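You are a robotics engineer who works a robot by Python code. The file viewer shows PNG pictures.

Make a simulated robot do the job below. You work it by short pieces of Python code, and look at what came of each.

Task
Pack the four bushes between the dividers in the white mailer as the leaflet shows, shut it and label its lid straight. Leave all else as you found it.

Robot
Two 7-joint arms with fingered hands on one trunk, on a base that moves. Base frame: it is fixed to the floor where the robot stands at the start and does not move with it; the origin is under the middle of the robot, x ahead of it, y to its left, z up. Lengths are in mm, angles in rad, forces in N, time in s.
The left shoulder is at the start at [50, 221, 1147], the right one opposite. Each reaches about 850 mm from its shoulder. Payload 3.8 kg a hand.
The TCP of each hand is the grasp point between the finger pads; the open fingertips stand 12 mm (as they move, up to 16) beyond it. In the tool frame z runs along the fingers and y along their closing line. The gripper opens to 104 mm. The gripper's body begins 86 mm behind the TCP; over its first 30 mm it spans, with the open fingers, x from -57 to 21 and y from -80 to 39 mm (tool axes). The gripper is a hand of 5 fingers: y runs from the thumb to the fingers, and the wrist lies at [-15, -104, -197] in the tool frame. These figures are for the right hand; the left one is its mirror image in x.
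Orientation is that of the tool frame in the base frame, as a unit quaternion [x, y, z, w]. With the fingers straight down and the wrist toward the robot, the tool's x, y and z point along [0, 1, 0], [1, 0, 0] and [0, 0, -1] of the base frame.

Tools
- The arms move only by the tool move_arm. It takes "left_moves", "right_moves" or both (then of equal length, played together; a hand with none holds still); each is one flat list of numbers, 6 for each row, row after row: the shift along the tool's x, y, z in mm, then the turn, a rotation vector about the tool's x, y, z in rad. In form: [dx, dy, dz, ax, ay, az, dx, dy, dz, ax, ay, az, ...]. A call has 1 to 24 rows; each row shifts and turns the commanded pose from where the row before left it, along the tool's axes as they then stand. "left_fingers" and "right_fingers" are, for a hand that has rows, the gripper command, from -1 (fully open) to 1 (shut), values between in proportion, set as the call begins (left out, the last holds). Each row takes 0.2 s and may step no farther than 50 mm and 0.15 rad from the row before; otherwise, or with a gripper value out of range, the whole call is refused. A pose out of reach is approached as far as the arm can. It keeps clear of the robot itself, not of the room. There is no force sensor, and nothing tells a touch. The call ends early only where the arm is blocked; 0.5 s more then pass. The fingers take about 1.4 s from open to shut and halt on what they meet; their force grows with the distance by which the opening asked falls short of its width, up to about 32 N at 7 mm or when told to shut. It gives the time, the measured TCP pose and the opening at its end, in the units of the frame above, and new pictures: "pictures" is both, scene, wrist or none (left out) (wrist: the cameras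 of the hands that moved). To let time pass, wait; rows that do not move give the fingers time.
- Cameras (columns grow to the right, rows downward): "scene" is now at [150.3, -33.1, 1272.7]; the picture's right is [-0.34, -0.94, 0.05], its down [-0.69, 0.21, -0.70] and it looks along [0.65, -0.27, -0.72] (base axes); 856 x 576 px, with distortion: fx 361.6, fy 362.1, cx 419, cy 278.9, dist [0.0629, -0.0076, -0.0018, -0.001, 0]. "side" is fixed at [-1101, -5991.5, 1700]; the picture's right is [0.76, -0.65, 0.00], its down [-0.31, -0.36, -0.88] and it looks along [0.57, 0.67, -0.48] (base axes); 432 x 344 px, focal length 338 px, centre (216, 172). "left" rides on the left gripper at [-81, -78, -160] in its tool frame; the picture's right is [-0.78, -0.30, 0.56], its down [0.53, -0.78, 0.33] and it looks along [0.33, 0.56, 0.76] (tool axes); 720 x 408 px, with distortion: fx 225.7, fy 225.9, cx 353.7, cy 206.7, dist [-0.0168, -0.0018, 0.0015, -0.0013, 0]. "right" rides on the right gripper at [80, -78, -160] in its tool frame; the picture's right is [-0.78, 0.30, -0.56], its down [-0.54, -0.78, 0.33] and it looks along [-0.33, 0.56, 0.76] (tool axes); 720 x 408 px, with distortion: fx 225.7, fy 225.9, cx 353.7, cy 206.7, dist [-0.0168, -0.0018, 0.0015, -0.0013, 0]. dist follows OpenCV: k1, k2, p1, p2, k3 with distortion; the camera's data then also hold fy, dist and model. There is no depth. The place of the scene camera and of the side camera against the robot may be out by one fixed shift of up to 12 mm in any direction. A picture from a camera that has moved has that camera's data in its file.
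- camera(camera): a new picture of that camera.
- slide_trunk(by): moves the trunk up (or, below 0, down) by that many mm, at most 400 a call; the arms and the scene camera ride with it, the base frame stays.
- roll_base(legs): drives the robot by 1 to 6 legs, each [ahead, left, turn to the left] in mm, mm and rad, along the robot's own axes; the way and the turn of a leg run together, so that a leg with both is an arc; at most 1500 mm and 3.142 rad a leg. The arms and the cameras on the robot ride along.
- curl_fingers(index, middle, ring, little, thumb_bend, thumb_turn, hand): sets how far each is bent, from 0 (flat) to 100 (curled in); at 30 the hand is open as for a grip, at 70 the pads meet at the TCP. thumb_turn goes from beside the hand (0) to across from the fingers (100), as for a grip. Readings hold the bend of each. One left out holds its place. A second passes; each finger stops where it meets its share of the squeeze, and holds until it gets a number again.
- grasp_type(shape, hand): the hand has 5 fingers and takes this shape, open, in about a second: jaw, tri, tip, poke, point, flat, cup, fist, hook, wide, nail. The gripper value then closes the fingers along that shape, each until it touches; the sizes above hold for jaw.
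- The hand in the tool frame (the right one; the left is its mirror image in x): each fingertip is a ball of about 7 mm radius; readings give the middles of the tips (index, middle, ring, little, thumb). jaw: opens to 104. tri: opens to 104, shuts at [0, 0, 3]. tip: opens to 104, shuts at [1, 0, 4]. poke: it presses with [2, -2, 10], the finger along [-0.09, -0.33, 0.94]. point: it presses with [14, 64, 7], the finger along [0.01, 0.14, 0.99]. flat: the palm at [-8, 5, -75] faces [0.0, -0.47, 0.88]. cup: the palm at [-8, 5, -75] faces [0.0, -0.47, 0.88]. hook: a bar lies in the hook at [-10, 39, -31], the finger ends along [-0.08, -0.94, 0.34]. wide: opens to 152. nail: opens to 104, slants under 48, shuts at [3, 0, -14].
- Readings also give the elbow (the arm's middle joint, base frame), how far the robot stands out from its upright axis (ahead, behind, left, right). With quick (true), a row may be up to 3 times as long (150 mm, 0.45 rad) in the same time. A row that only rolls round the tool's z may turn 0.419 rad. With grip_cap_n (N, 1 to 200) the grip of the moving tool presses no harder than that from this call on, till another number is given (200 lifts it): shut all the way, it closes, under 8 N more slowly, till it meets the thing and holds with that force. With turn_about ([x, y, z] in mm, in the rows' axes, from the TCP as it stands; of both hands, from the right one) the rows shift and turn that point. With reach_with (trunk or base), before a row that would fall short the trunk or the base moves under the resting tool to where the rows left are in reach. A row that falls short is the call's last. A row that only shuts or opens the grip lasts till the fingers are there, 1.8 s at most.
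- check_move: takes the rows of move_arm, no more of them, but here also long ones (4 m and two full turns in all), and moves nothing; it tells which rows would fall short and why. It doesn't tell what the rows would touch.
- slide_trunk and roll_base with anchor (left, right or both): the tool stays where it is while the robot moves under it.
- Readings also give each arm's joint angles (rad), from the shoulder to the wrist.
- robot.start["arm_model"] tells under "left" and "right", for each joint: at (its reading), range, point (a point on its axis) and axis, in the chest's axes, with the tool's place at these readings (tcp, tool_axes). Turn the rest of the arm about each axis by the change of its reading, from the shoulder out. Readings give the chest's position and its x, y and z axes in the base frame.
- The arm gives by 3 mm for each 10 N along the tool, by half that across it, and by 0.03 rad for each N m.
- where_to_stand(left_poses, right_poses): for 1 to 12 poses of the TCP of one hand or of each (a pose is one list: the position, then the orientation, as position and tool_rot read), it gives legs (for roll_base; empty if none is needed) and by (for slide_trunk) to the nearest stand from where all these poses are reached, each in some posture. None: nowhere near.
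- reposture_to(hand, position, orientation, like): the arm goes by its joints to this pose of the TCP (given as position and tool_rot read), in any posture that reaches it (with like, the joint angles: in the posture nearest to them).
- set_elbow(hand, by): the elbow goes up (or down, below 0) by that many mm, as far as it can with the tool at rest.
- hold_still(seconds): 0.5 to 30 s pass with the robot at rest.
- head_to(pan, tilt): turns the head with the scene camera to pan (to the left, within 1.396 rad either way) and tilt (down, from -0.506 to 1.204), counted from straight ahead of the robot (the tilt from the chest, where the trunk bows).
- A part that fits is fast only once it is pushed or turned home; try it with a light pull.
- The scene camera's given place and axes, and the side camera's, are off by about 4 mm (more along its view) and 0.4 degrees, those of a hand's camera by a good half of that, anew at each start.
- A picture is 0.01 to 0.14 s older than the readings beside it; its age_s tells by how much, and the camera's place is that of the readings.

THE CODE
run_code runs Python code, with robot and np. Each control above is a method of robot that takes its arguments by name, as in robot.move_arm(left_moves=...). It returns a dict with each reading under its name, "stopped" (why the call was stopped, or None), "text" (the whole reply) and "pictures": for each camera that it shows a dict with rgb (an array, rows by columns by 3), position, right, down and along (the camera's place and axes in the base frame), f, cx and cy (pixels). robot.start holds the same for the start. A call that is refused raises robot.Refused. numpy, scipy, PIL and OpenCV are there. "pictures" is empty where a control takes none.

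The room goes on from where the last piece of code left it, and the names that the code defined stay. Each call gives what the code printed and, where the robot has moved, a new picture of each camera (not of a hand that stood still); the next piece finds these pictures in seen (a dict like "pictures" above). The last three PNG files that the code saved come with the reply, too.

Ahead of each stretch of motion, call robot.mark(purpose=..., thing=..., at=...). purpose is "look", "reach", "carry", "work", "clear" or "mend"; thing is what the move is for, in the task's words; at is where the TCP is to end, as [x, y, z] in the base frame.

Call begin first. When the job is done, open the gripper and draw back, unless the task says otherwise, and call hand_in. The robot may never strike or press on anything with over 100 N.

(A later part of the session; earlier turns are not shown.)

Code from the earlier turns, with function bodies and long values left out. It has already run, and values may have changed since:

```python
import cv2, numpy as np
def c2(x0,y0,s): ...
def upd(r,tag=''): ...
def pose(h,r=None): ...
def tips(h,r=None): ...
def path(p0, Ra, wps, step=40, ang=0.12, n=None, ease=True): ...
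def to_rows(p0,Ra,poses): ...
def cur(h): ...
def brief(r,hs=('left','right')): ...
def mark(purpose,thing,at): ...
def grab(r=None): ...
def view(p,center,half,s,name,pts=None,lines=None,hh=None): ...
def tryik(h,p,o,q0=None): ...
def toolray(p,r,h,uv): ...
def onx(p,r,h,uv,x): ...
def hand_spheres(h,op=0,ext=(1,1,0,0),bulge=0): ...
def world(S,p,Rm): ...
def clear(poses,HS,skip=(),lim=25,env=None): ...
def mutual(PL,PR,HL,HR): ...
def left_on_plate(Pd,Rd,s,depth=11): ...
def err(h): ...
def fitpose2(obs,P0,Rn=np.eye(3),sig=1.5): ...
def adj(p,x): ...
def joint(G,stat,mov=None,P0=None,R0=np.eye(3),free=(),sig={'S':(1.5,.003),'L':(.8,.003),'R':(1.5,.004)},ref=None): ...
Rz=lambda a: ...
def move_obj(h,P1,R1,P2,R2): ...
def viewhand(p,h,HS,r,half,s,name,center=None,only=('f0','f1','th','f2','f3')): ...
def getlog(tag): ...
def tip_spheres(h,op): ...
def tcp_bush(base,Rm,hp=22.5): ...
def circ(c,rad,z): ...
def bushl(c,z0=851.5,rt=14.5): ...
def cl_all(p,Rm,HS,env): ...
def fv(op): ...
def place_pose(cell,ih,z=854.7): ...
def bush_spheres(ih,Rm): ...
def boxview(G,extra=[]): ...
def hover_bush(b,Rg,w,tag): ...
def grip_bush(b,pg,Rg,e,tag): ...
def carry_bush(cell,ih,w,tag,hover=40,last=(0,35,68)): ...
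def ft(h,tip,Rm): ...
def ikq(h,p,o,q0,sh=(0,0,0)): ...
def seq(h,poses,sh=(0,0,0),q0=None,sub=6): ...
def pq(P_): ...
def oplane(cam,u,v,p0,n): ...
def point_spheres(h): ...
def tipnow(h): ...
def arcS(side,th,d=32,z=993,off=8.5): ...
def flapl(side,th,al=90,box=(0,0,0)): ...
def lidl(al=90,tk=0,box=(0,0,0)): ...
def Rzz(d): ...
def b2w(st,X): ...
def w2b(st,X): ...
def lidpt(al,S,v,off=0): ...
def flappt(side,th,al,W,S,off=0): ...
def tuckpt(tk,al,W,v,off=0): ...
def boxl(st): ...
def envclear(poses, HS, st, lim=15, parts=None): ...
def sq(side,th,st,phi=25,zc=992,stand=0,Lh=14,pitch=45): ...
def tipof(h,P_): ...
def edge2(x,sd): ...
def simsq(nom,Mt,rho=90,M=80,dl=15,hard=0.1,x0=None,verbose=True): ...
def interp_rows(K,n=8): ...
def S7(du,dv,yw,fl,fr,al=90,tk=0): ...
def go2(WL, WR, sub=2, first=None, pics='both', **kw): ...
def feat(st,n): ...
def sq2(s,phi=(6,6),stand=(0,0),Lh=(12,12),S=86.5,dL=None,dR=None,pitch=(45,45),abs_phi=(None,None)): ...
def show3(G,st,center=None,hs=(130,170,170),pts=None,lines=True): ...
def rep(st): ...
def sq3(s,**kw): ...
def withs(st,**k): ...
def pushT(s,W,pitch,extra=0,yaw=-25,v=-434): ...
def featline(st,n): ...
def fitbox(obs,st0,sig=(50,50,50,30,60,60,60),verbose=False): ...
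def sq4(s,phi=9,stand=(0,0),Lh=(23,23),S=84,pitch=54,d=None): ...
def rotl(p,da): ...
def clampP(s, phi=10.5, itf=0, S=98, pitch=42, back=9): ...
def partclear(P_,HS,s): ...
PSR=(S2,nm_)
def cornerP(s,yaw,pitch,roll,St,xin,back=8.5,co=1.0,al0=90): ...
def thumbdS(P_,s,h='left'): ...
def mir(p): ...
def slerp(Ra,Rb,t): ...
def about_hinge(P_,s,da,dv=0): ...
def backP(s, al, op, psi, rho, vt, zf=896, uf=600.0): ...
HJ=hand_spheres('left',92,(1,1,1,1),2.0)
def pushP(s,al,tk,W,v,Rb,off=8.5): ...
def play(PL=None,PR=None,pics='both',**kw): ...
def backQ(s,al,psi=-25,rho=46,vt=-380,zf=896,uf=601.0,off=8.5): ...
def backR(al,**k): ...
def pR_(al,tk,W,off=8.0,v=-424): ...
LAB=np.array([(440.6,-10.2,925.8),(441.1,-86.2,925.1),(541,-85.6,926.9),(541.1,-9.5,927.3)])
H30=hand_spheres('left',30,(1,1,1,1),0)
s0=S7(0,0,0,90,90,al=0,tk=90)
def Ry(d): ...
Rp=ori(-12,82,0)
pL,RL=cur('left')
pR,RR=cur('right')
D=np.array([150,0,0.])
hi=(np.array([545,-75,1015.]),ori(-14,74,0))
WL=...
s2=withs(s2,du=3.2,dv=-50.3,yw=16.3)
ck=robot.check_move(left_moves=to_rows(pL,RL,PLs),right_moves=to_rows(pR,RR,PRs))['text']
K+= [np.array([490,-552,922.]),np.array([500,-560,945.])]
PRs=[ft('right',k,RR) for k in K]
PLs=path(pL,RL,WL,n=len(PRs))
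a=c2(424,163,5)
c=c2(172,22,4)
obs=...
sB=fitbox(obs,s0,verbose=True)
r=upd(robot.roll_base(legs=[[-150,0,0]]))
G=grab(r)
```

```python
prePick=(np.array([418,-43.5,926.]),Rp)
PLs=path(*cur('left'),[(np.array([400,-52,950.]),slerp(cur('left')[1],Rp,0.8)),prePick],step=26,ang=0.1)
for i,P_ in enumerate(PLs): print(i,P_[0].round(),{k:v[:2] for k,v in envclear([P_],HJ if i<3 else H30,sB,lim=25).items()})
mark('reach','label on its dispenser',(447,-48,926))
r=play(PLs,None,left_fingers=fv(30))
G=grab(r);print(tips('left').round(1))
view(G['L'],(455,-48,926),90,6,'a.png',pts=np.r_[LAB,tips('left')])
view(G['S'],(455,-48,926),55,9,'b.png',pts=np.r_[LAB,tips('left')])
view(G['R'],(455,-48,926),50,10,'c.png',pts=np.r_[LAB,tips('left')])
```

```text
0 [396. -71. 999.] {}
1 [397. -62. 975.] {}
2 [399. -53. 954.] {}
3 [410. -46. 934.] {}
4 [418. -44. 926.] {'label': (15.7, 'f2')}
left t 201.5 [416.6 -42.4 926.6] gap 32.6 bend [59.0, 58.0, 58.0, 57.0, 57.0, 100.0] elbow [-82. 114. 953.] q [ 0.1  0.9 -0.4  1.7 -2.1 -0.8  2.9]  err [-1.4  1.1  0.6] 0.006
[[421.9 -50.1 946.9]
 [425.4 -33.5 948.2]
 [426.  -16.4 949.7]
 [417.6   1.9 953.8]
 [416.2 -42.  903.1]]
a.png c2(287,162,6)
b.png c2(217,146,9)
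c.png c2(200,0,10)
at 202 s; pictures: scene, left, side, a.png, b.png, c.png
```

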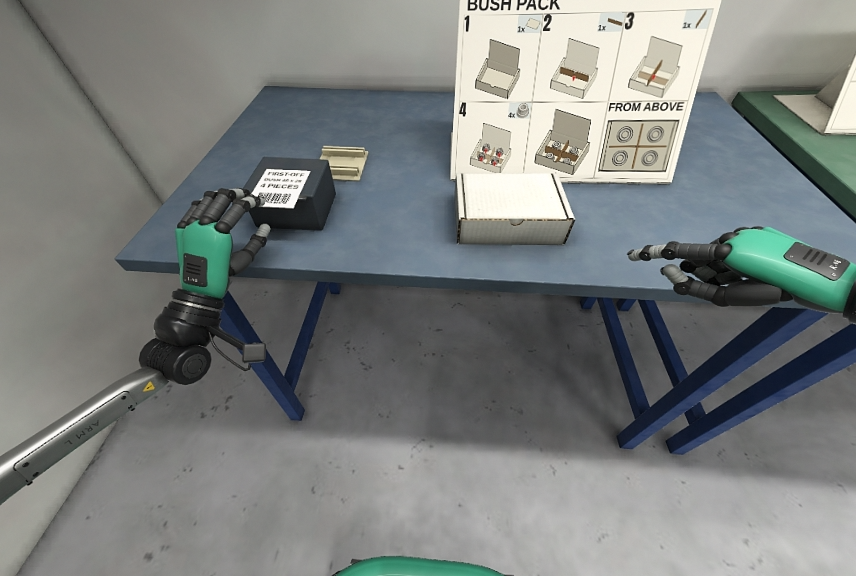

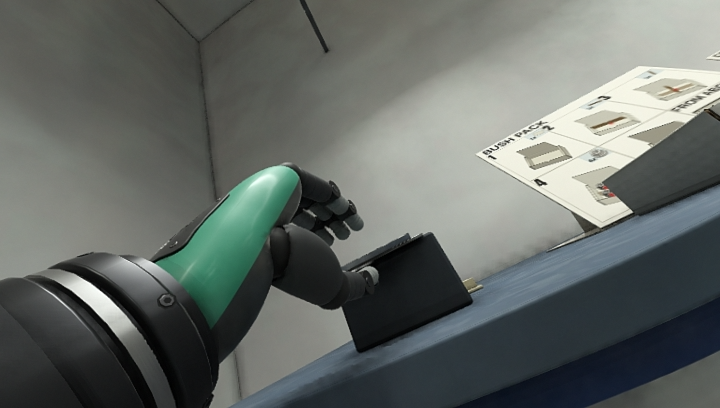

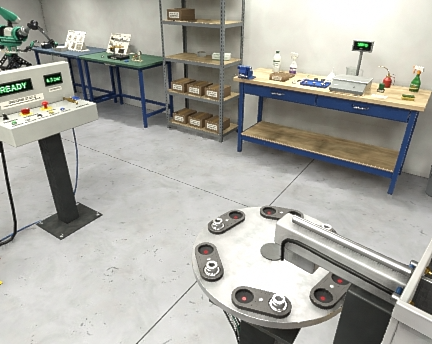

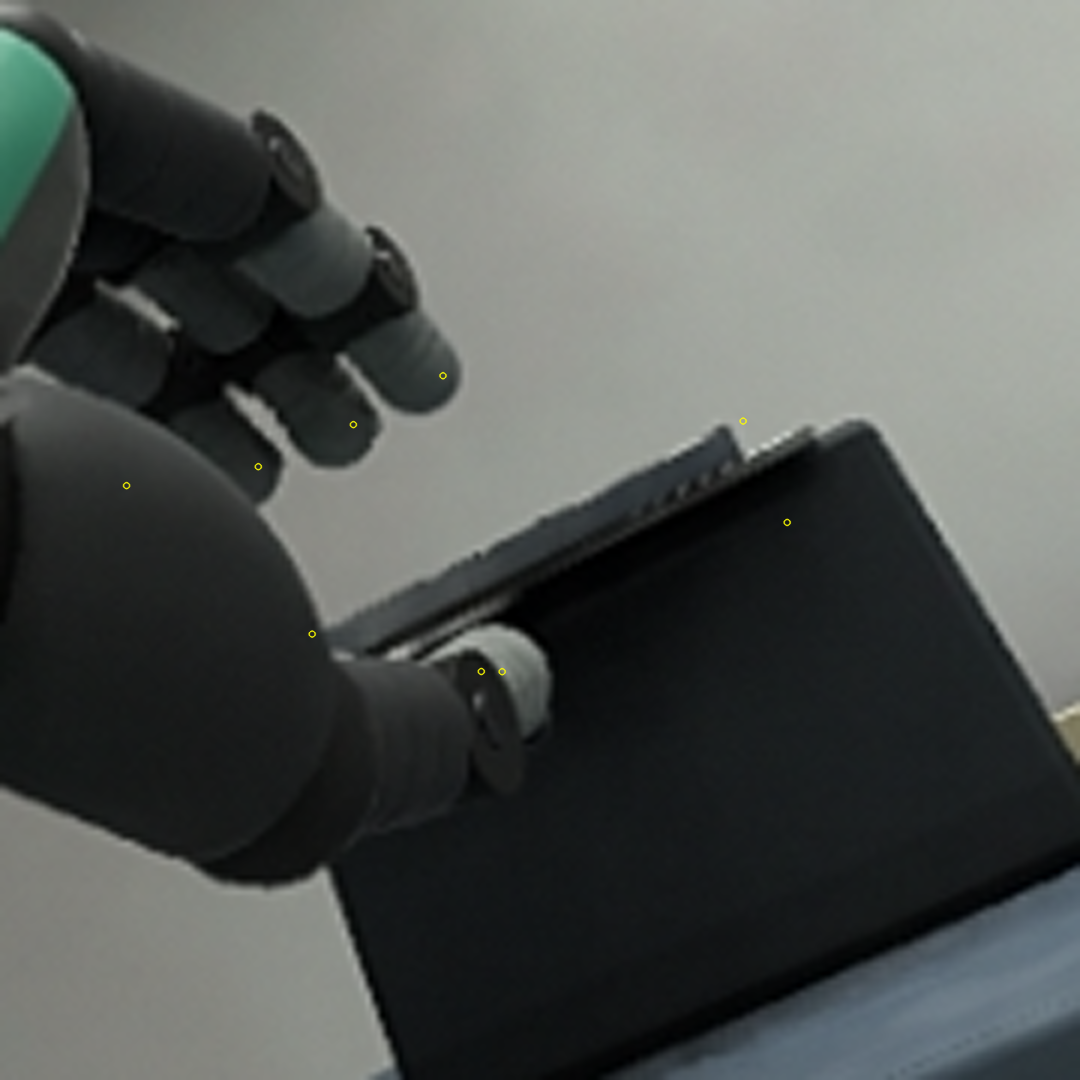

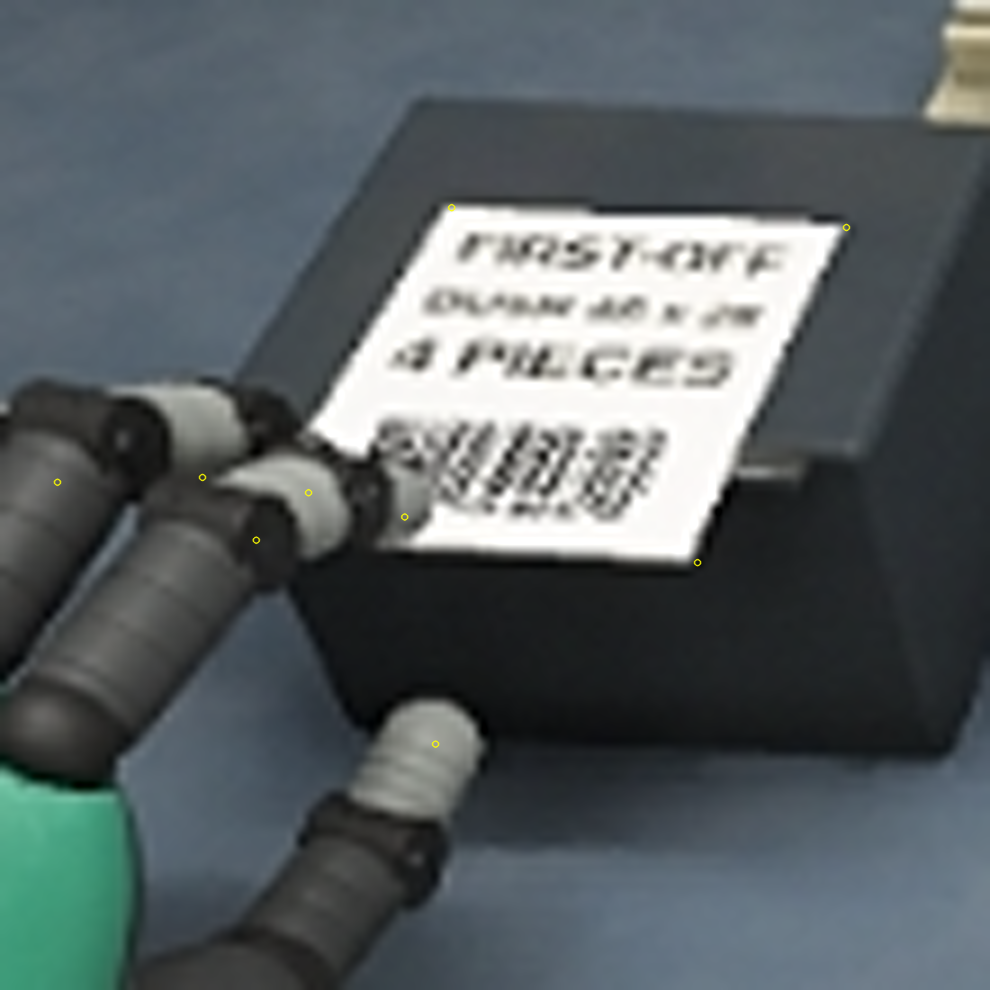

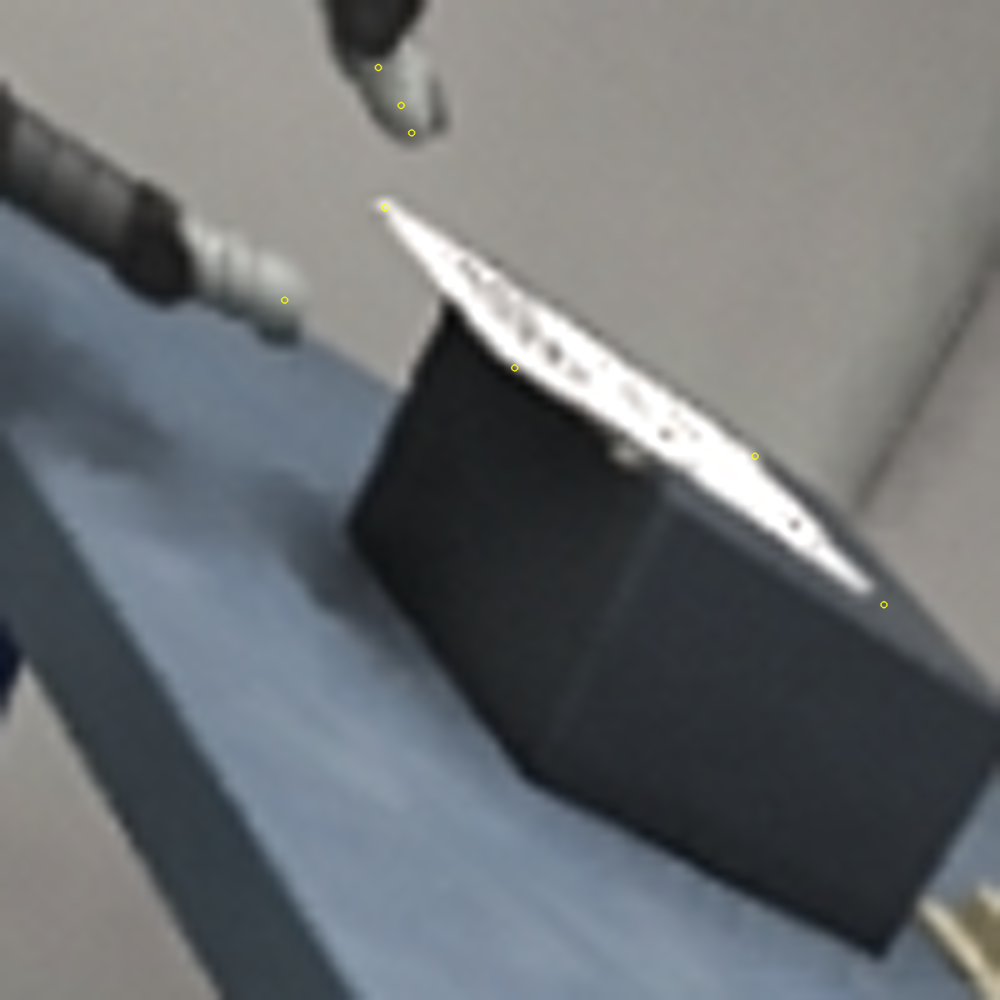

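```python
pick=(np.array([450,-50.5,926.3]),Rp)
ex=[pick,(np.array([458,-50,975.]),Ry(25)@Rp),(np.array([455,-240,990.]),Ry(20)@Rp),(np.array([480,-434,965.]),Rzz(2.6)@Ry(15)@Rp),(np.array([480,-434,931.]),Rzz(2.6)@Ry(15)@Rp),(np.array([440,-434,931.]),Rzz(2.6)@Ry(15)@Rp)]
t=robot.check_move(left_moves=to_rows(*cur('left'),ex))['text'];print(t[:t.find('left fingertips')])
if t.startswith('every'):
    PLs=path(*cur('left'),[pick],n=3,ease=False)
    r=play(PLs,None,pics=None)
    r=play([pick],None,left_fingers=1.0,grip_cap_n=10)
    G=grab(r);print(tips('left').round(1),np.array(r['left_fingertips']))
    view(G['L'],(455,-48,926),90,6,'a.png')
    view(G['S'],(475,-48,926),55,9,'b.png',pts=LAB)
    view(G['R'],(475,-48,926),50,10,'c.png',pts=LAB)
```

```text
every row is in reach

left t 203.5 [449.4 -48.1 926.3] gap 29.3 bend [58.0, 58.0, 58.0, 58.0, 58.0, 100.0] elbow [-58.  98. 946.] q [ 0.2  0.8 -0.5  1.6 -2.2 -0.8  3. ]  err [-0.6  2.4  0. ] 0.004
left t 205.2 [447.9 -48.9 928.8] gap 0.0 bend [71.0, 71.0, 71.0, 72.0, 69.0, 100.0] elbow [-58.  98. 946.] q [ 0.2  0.8 -0.5  1.6 -2.2 -0.8  2.9]  err [-2.1  1.6  2.5] 0.003
[[450.6 -55.4 931. ]
 [454.  -39.1 931.7]
 [455.1 -21.9 931.6]
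 [445.4  -4.6 933.3]
 [449.9 -49.4 920.6]] [[ -5.7   2.8   3.7]
 [ 10.9   3.4   3.5]
 [ 28.    2.9   1.1]
 [ 42.9   2.7 -12.1]
 [  0.   -7.8   3.2]]
a.png c2(269,161,6)
b.png c2(221,138,9)
c.png c2(208,0,10)
at 205 s; pictures: scene, left, side, a.png, b.png, c.png
```

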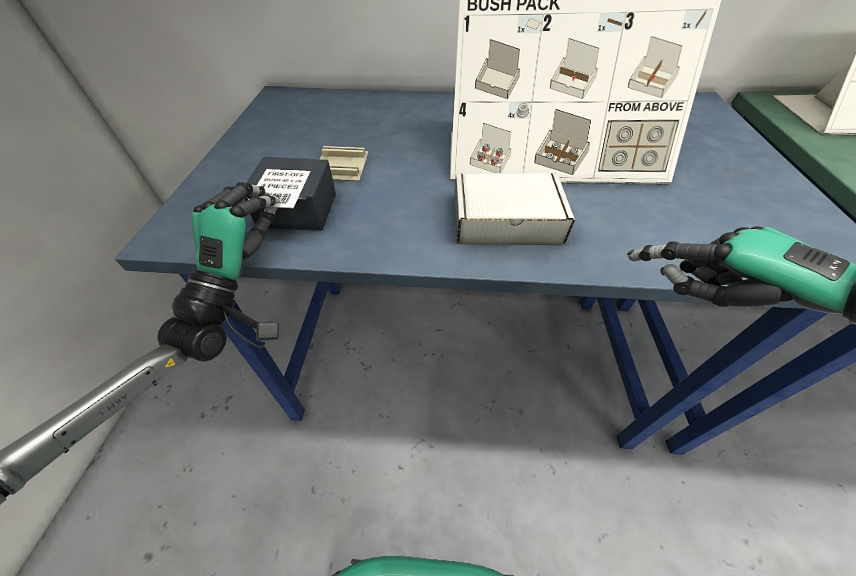

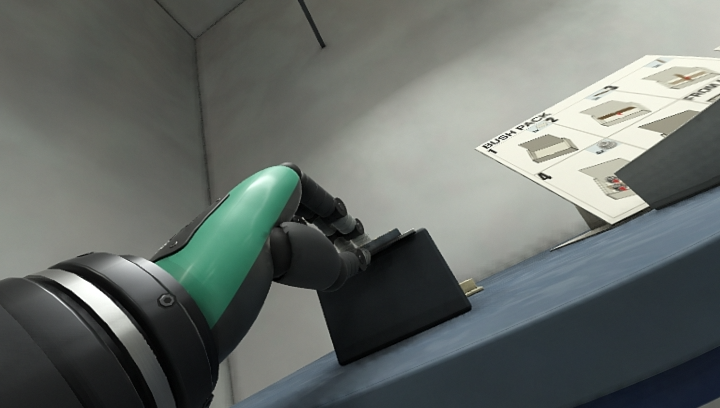

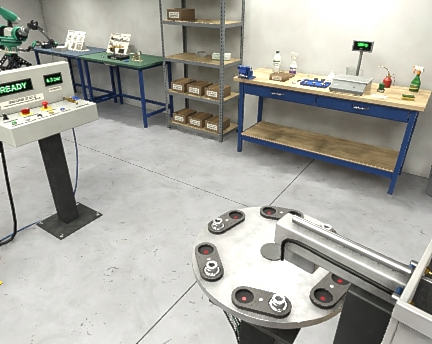

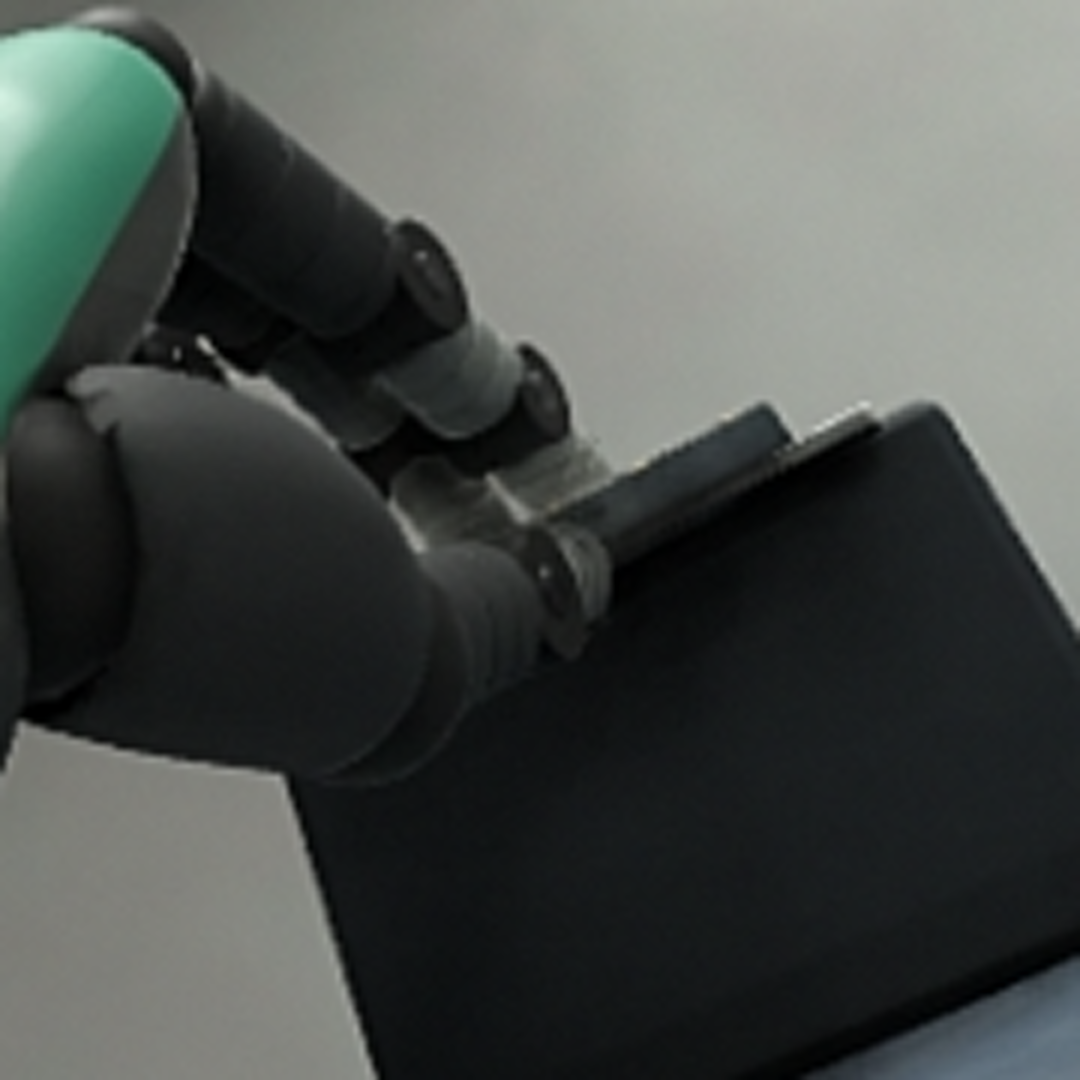

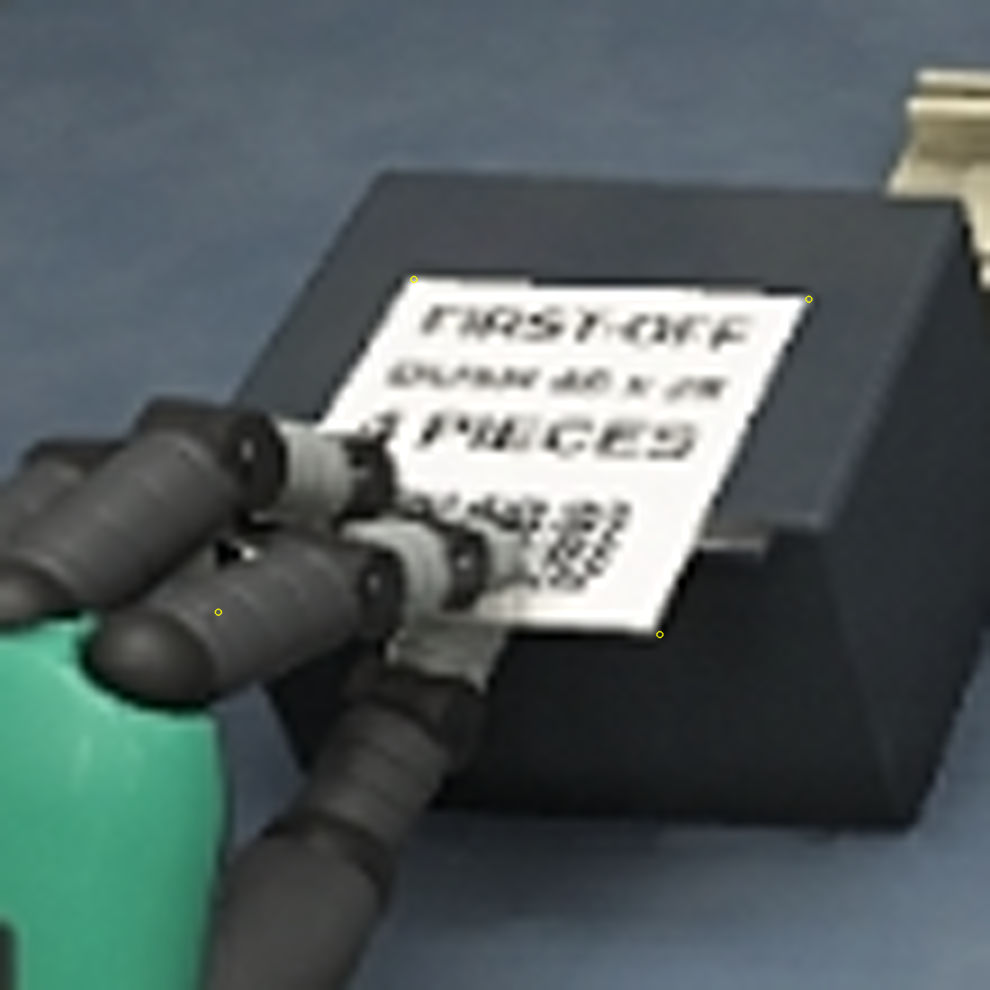

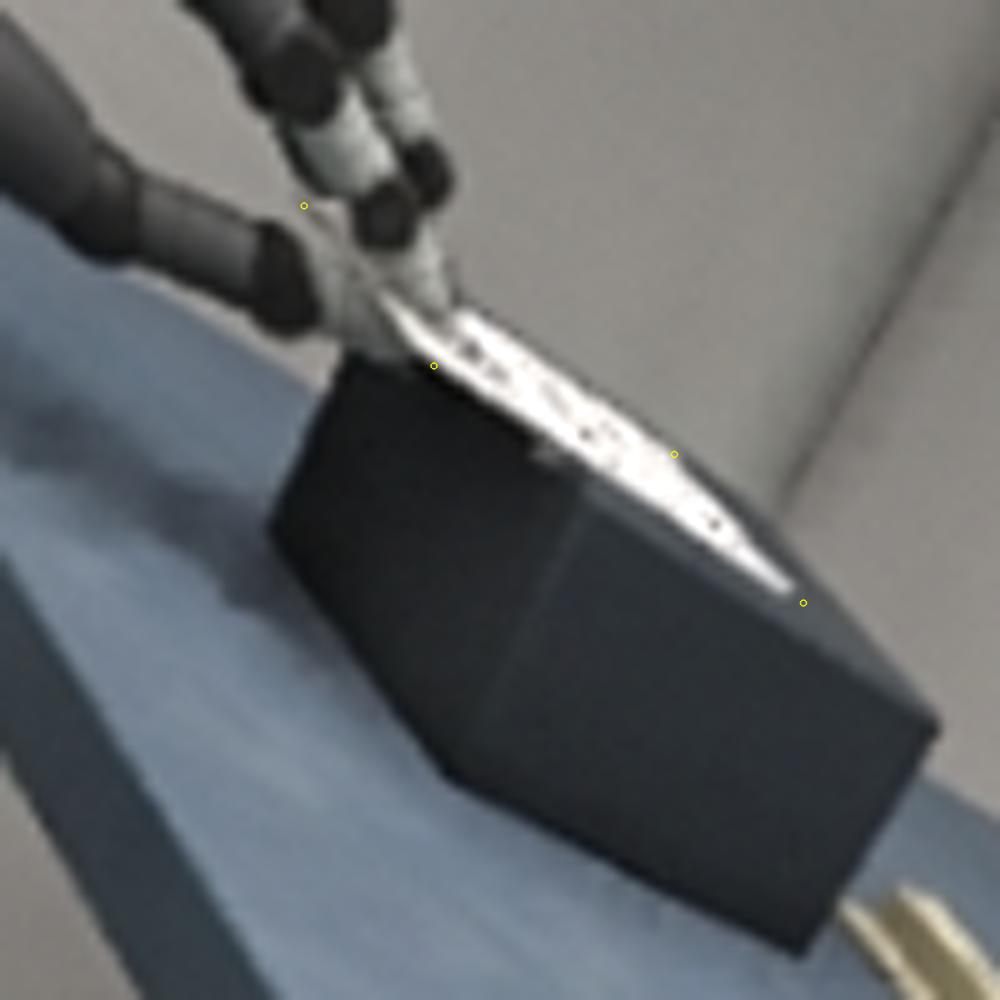

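```python
G_pinch=G;P_pinch=pose('left')
mark('work','label: peel it off the dispenser',(451,-50,946))
PLs=[(pick[0]+[dx,0,dz],Ry(a)@Rp) for dx,dz,a in ((0,5,1),(0,10,3),(0.5,16,5),(1,20,7))]
r=play(PLs,None)
G=grab(r);print(tips('left').round(1),np.array(r['left_fingertips']))
view(G['L'],(465,-48,940),90,6,'a.png')
view(G['S'],(475,-48,935),55,9,'b.png',pts=LAB)
view(G['R'],(485,-48,930),50,10,'c.png',pts=LAB)
```

```text
left t 206.4 [450.  -49.2 946.9] gap 0.0 bend [70.0, 71.0, 72.0, 72.0, 70.0, 100.0] elbow [-72. 102. 950.] q [ 0.2  0.9 -0.3  1.8 -2.  -0.5  2.8]  err [-1.   1.3  0.6] 0.006
[[453.7 -55.8 949.3]
 [455.9 -39.3 949.5]
 [454.1 -22.1 945.2]
 [447.7  -4.1 949.1]
 [451.1 -49.3 938.7]] [[ -5.7   3.4   4.3]
 [ 10.9   3.8   2.9]
 [ 27.4  -1.2  -1.3]
 [ 43.6   0.5 -12.1]
 [  0.4  -7.6   3.2]]
a.png c2(275,165,6)
b.png c2(220,133,9)
c.png c2(213,0,10)
at 206 s; pictures: scene, left, side, a.png, b.png, c.png
```

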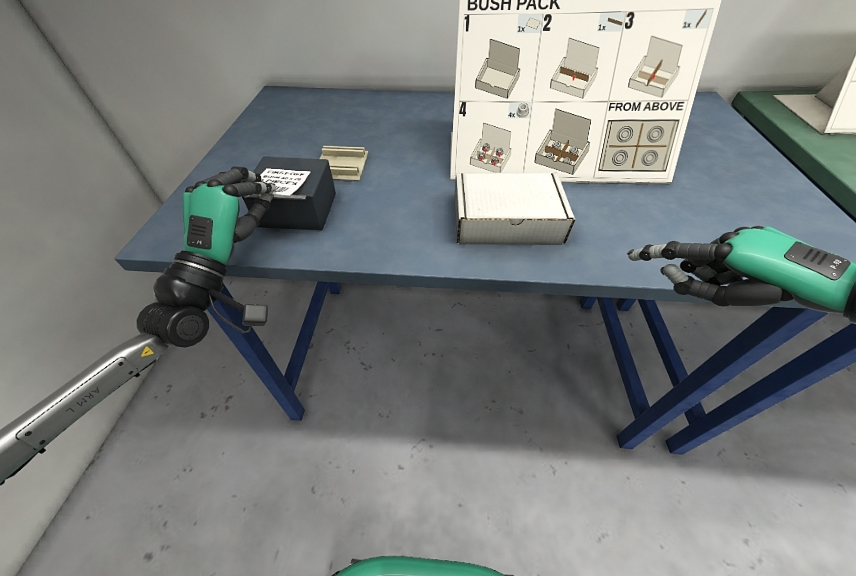

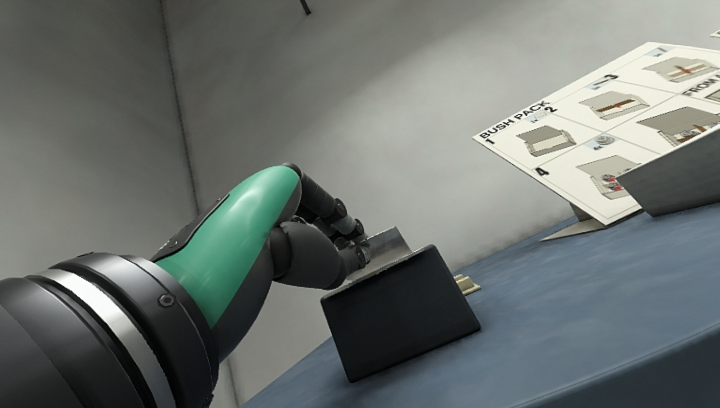

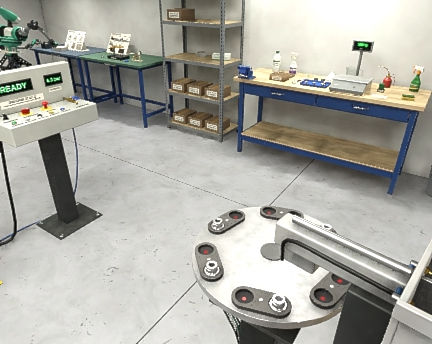

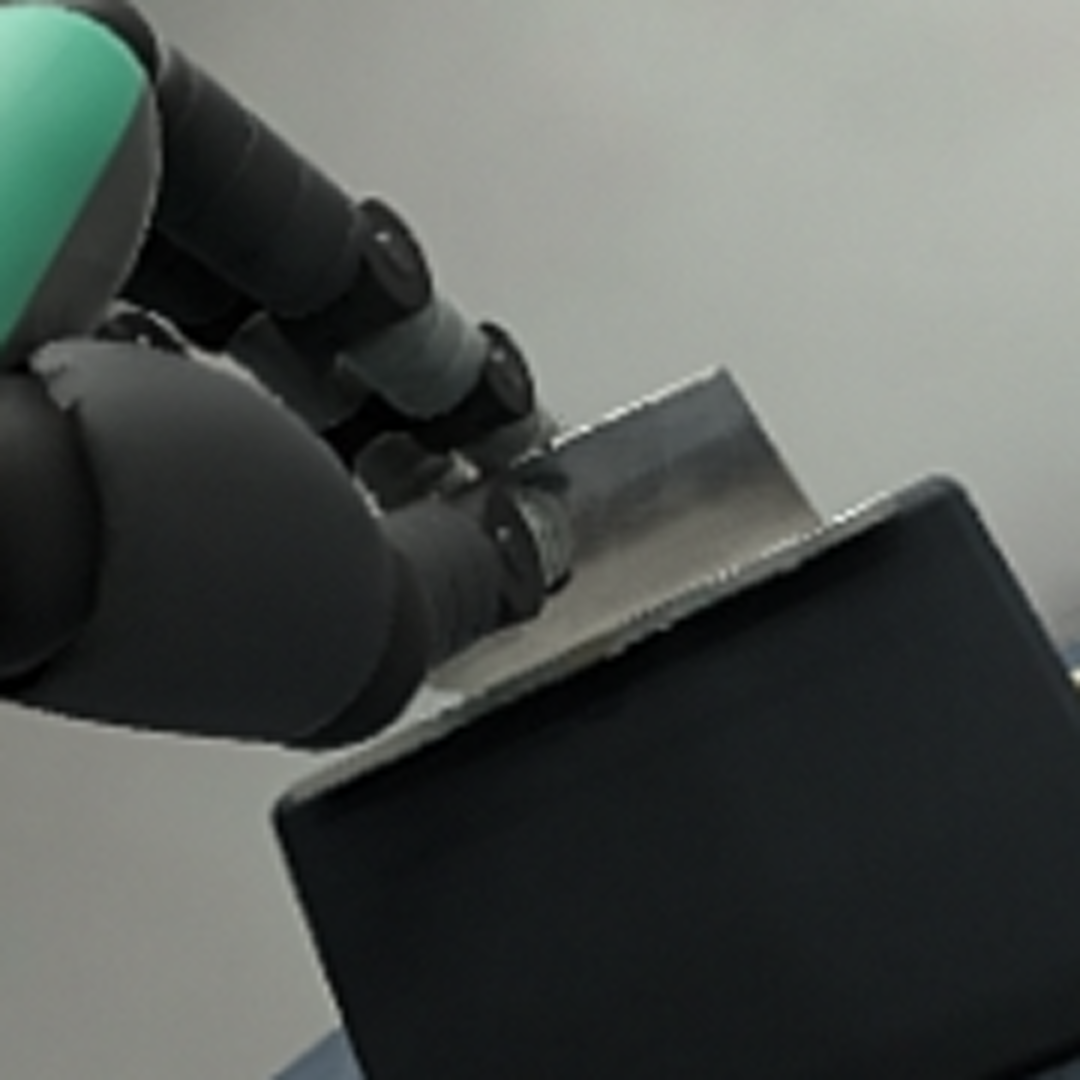

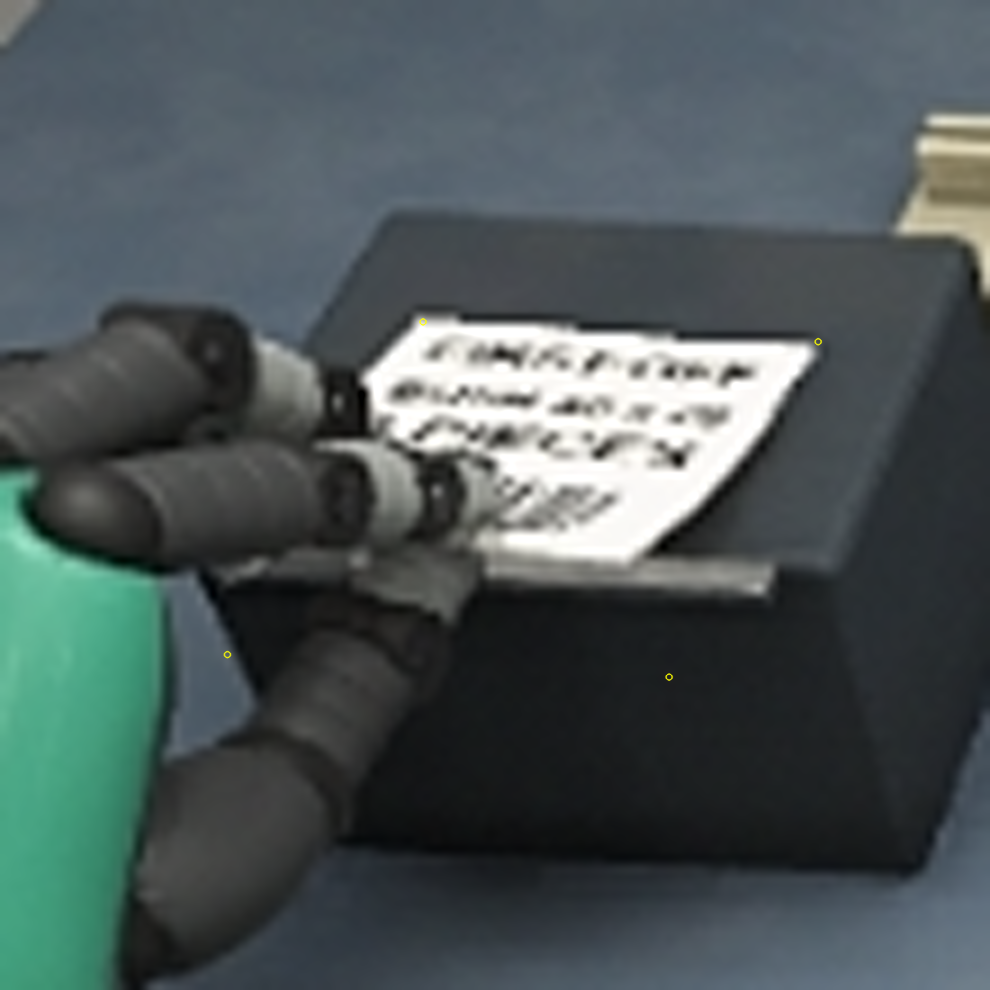

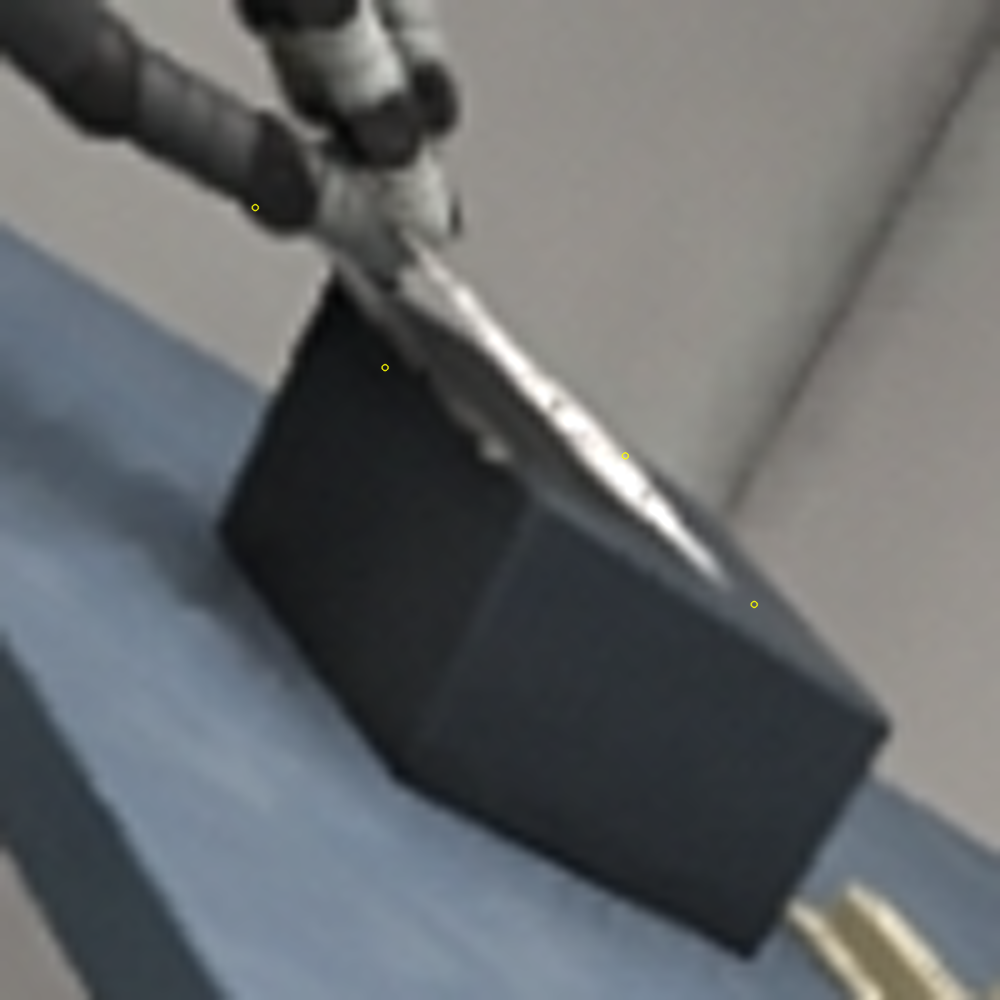

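```python
PLs=[(pick[0]+[dx,dy,dz],Ry(a)@Rp) for dx,dy,dz,a in ((3,0,28,8),(7,0,38,8),(11,0,50,7),(13,-2,62,5),(14,-6,70,3))]
r=play(PLs,None)
G=grab(r);print(tips('left').round(1),np.array(r['left_fingertips']))
view(G['L'],(495,-56,975),90,6,'a.png')
view(G['S'],(495,-56,965),55,9,'b.png',pts=LAB)
view(G['R'],(505,-56,965),50,10,'c.png',pts=LAB)
```

```text
left t 207.8 [461.4 -54.1 997.5] gap 0.0 bend [70.0, 71.0, 72.0, 72.0, 70.0, 100.0] elbow [-57. 103. 951.] q [ 0.2  0.8 -0.3  1.8 -2.  -0.5  2.8]  err [-2.6  2.4  1.2] 0.004
[[ 464.1  -61.  1000.1]
 [ 467.1  -44.1 1000.6]
 [ 465.6  -27.   996.2]
 [ 459.    -8.9  999.7]
 [ 462.   -54.9  990.4]] [[ -6.2   3.3   3.6]
 [ 10.9   3.8   2.9]
 [ 27.4  -1.2  -1.3]
 [ 43.6   0.5 -12.1]
 [ -0.6  -6.8   2.1]]
a.png c2(289,185,6)
b.png c2(222,109,9)
c.png c2(229,0,10)
at 208 s; pictures: scene, left, side, a.png, b.png, c.png
```

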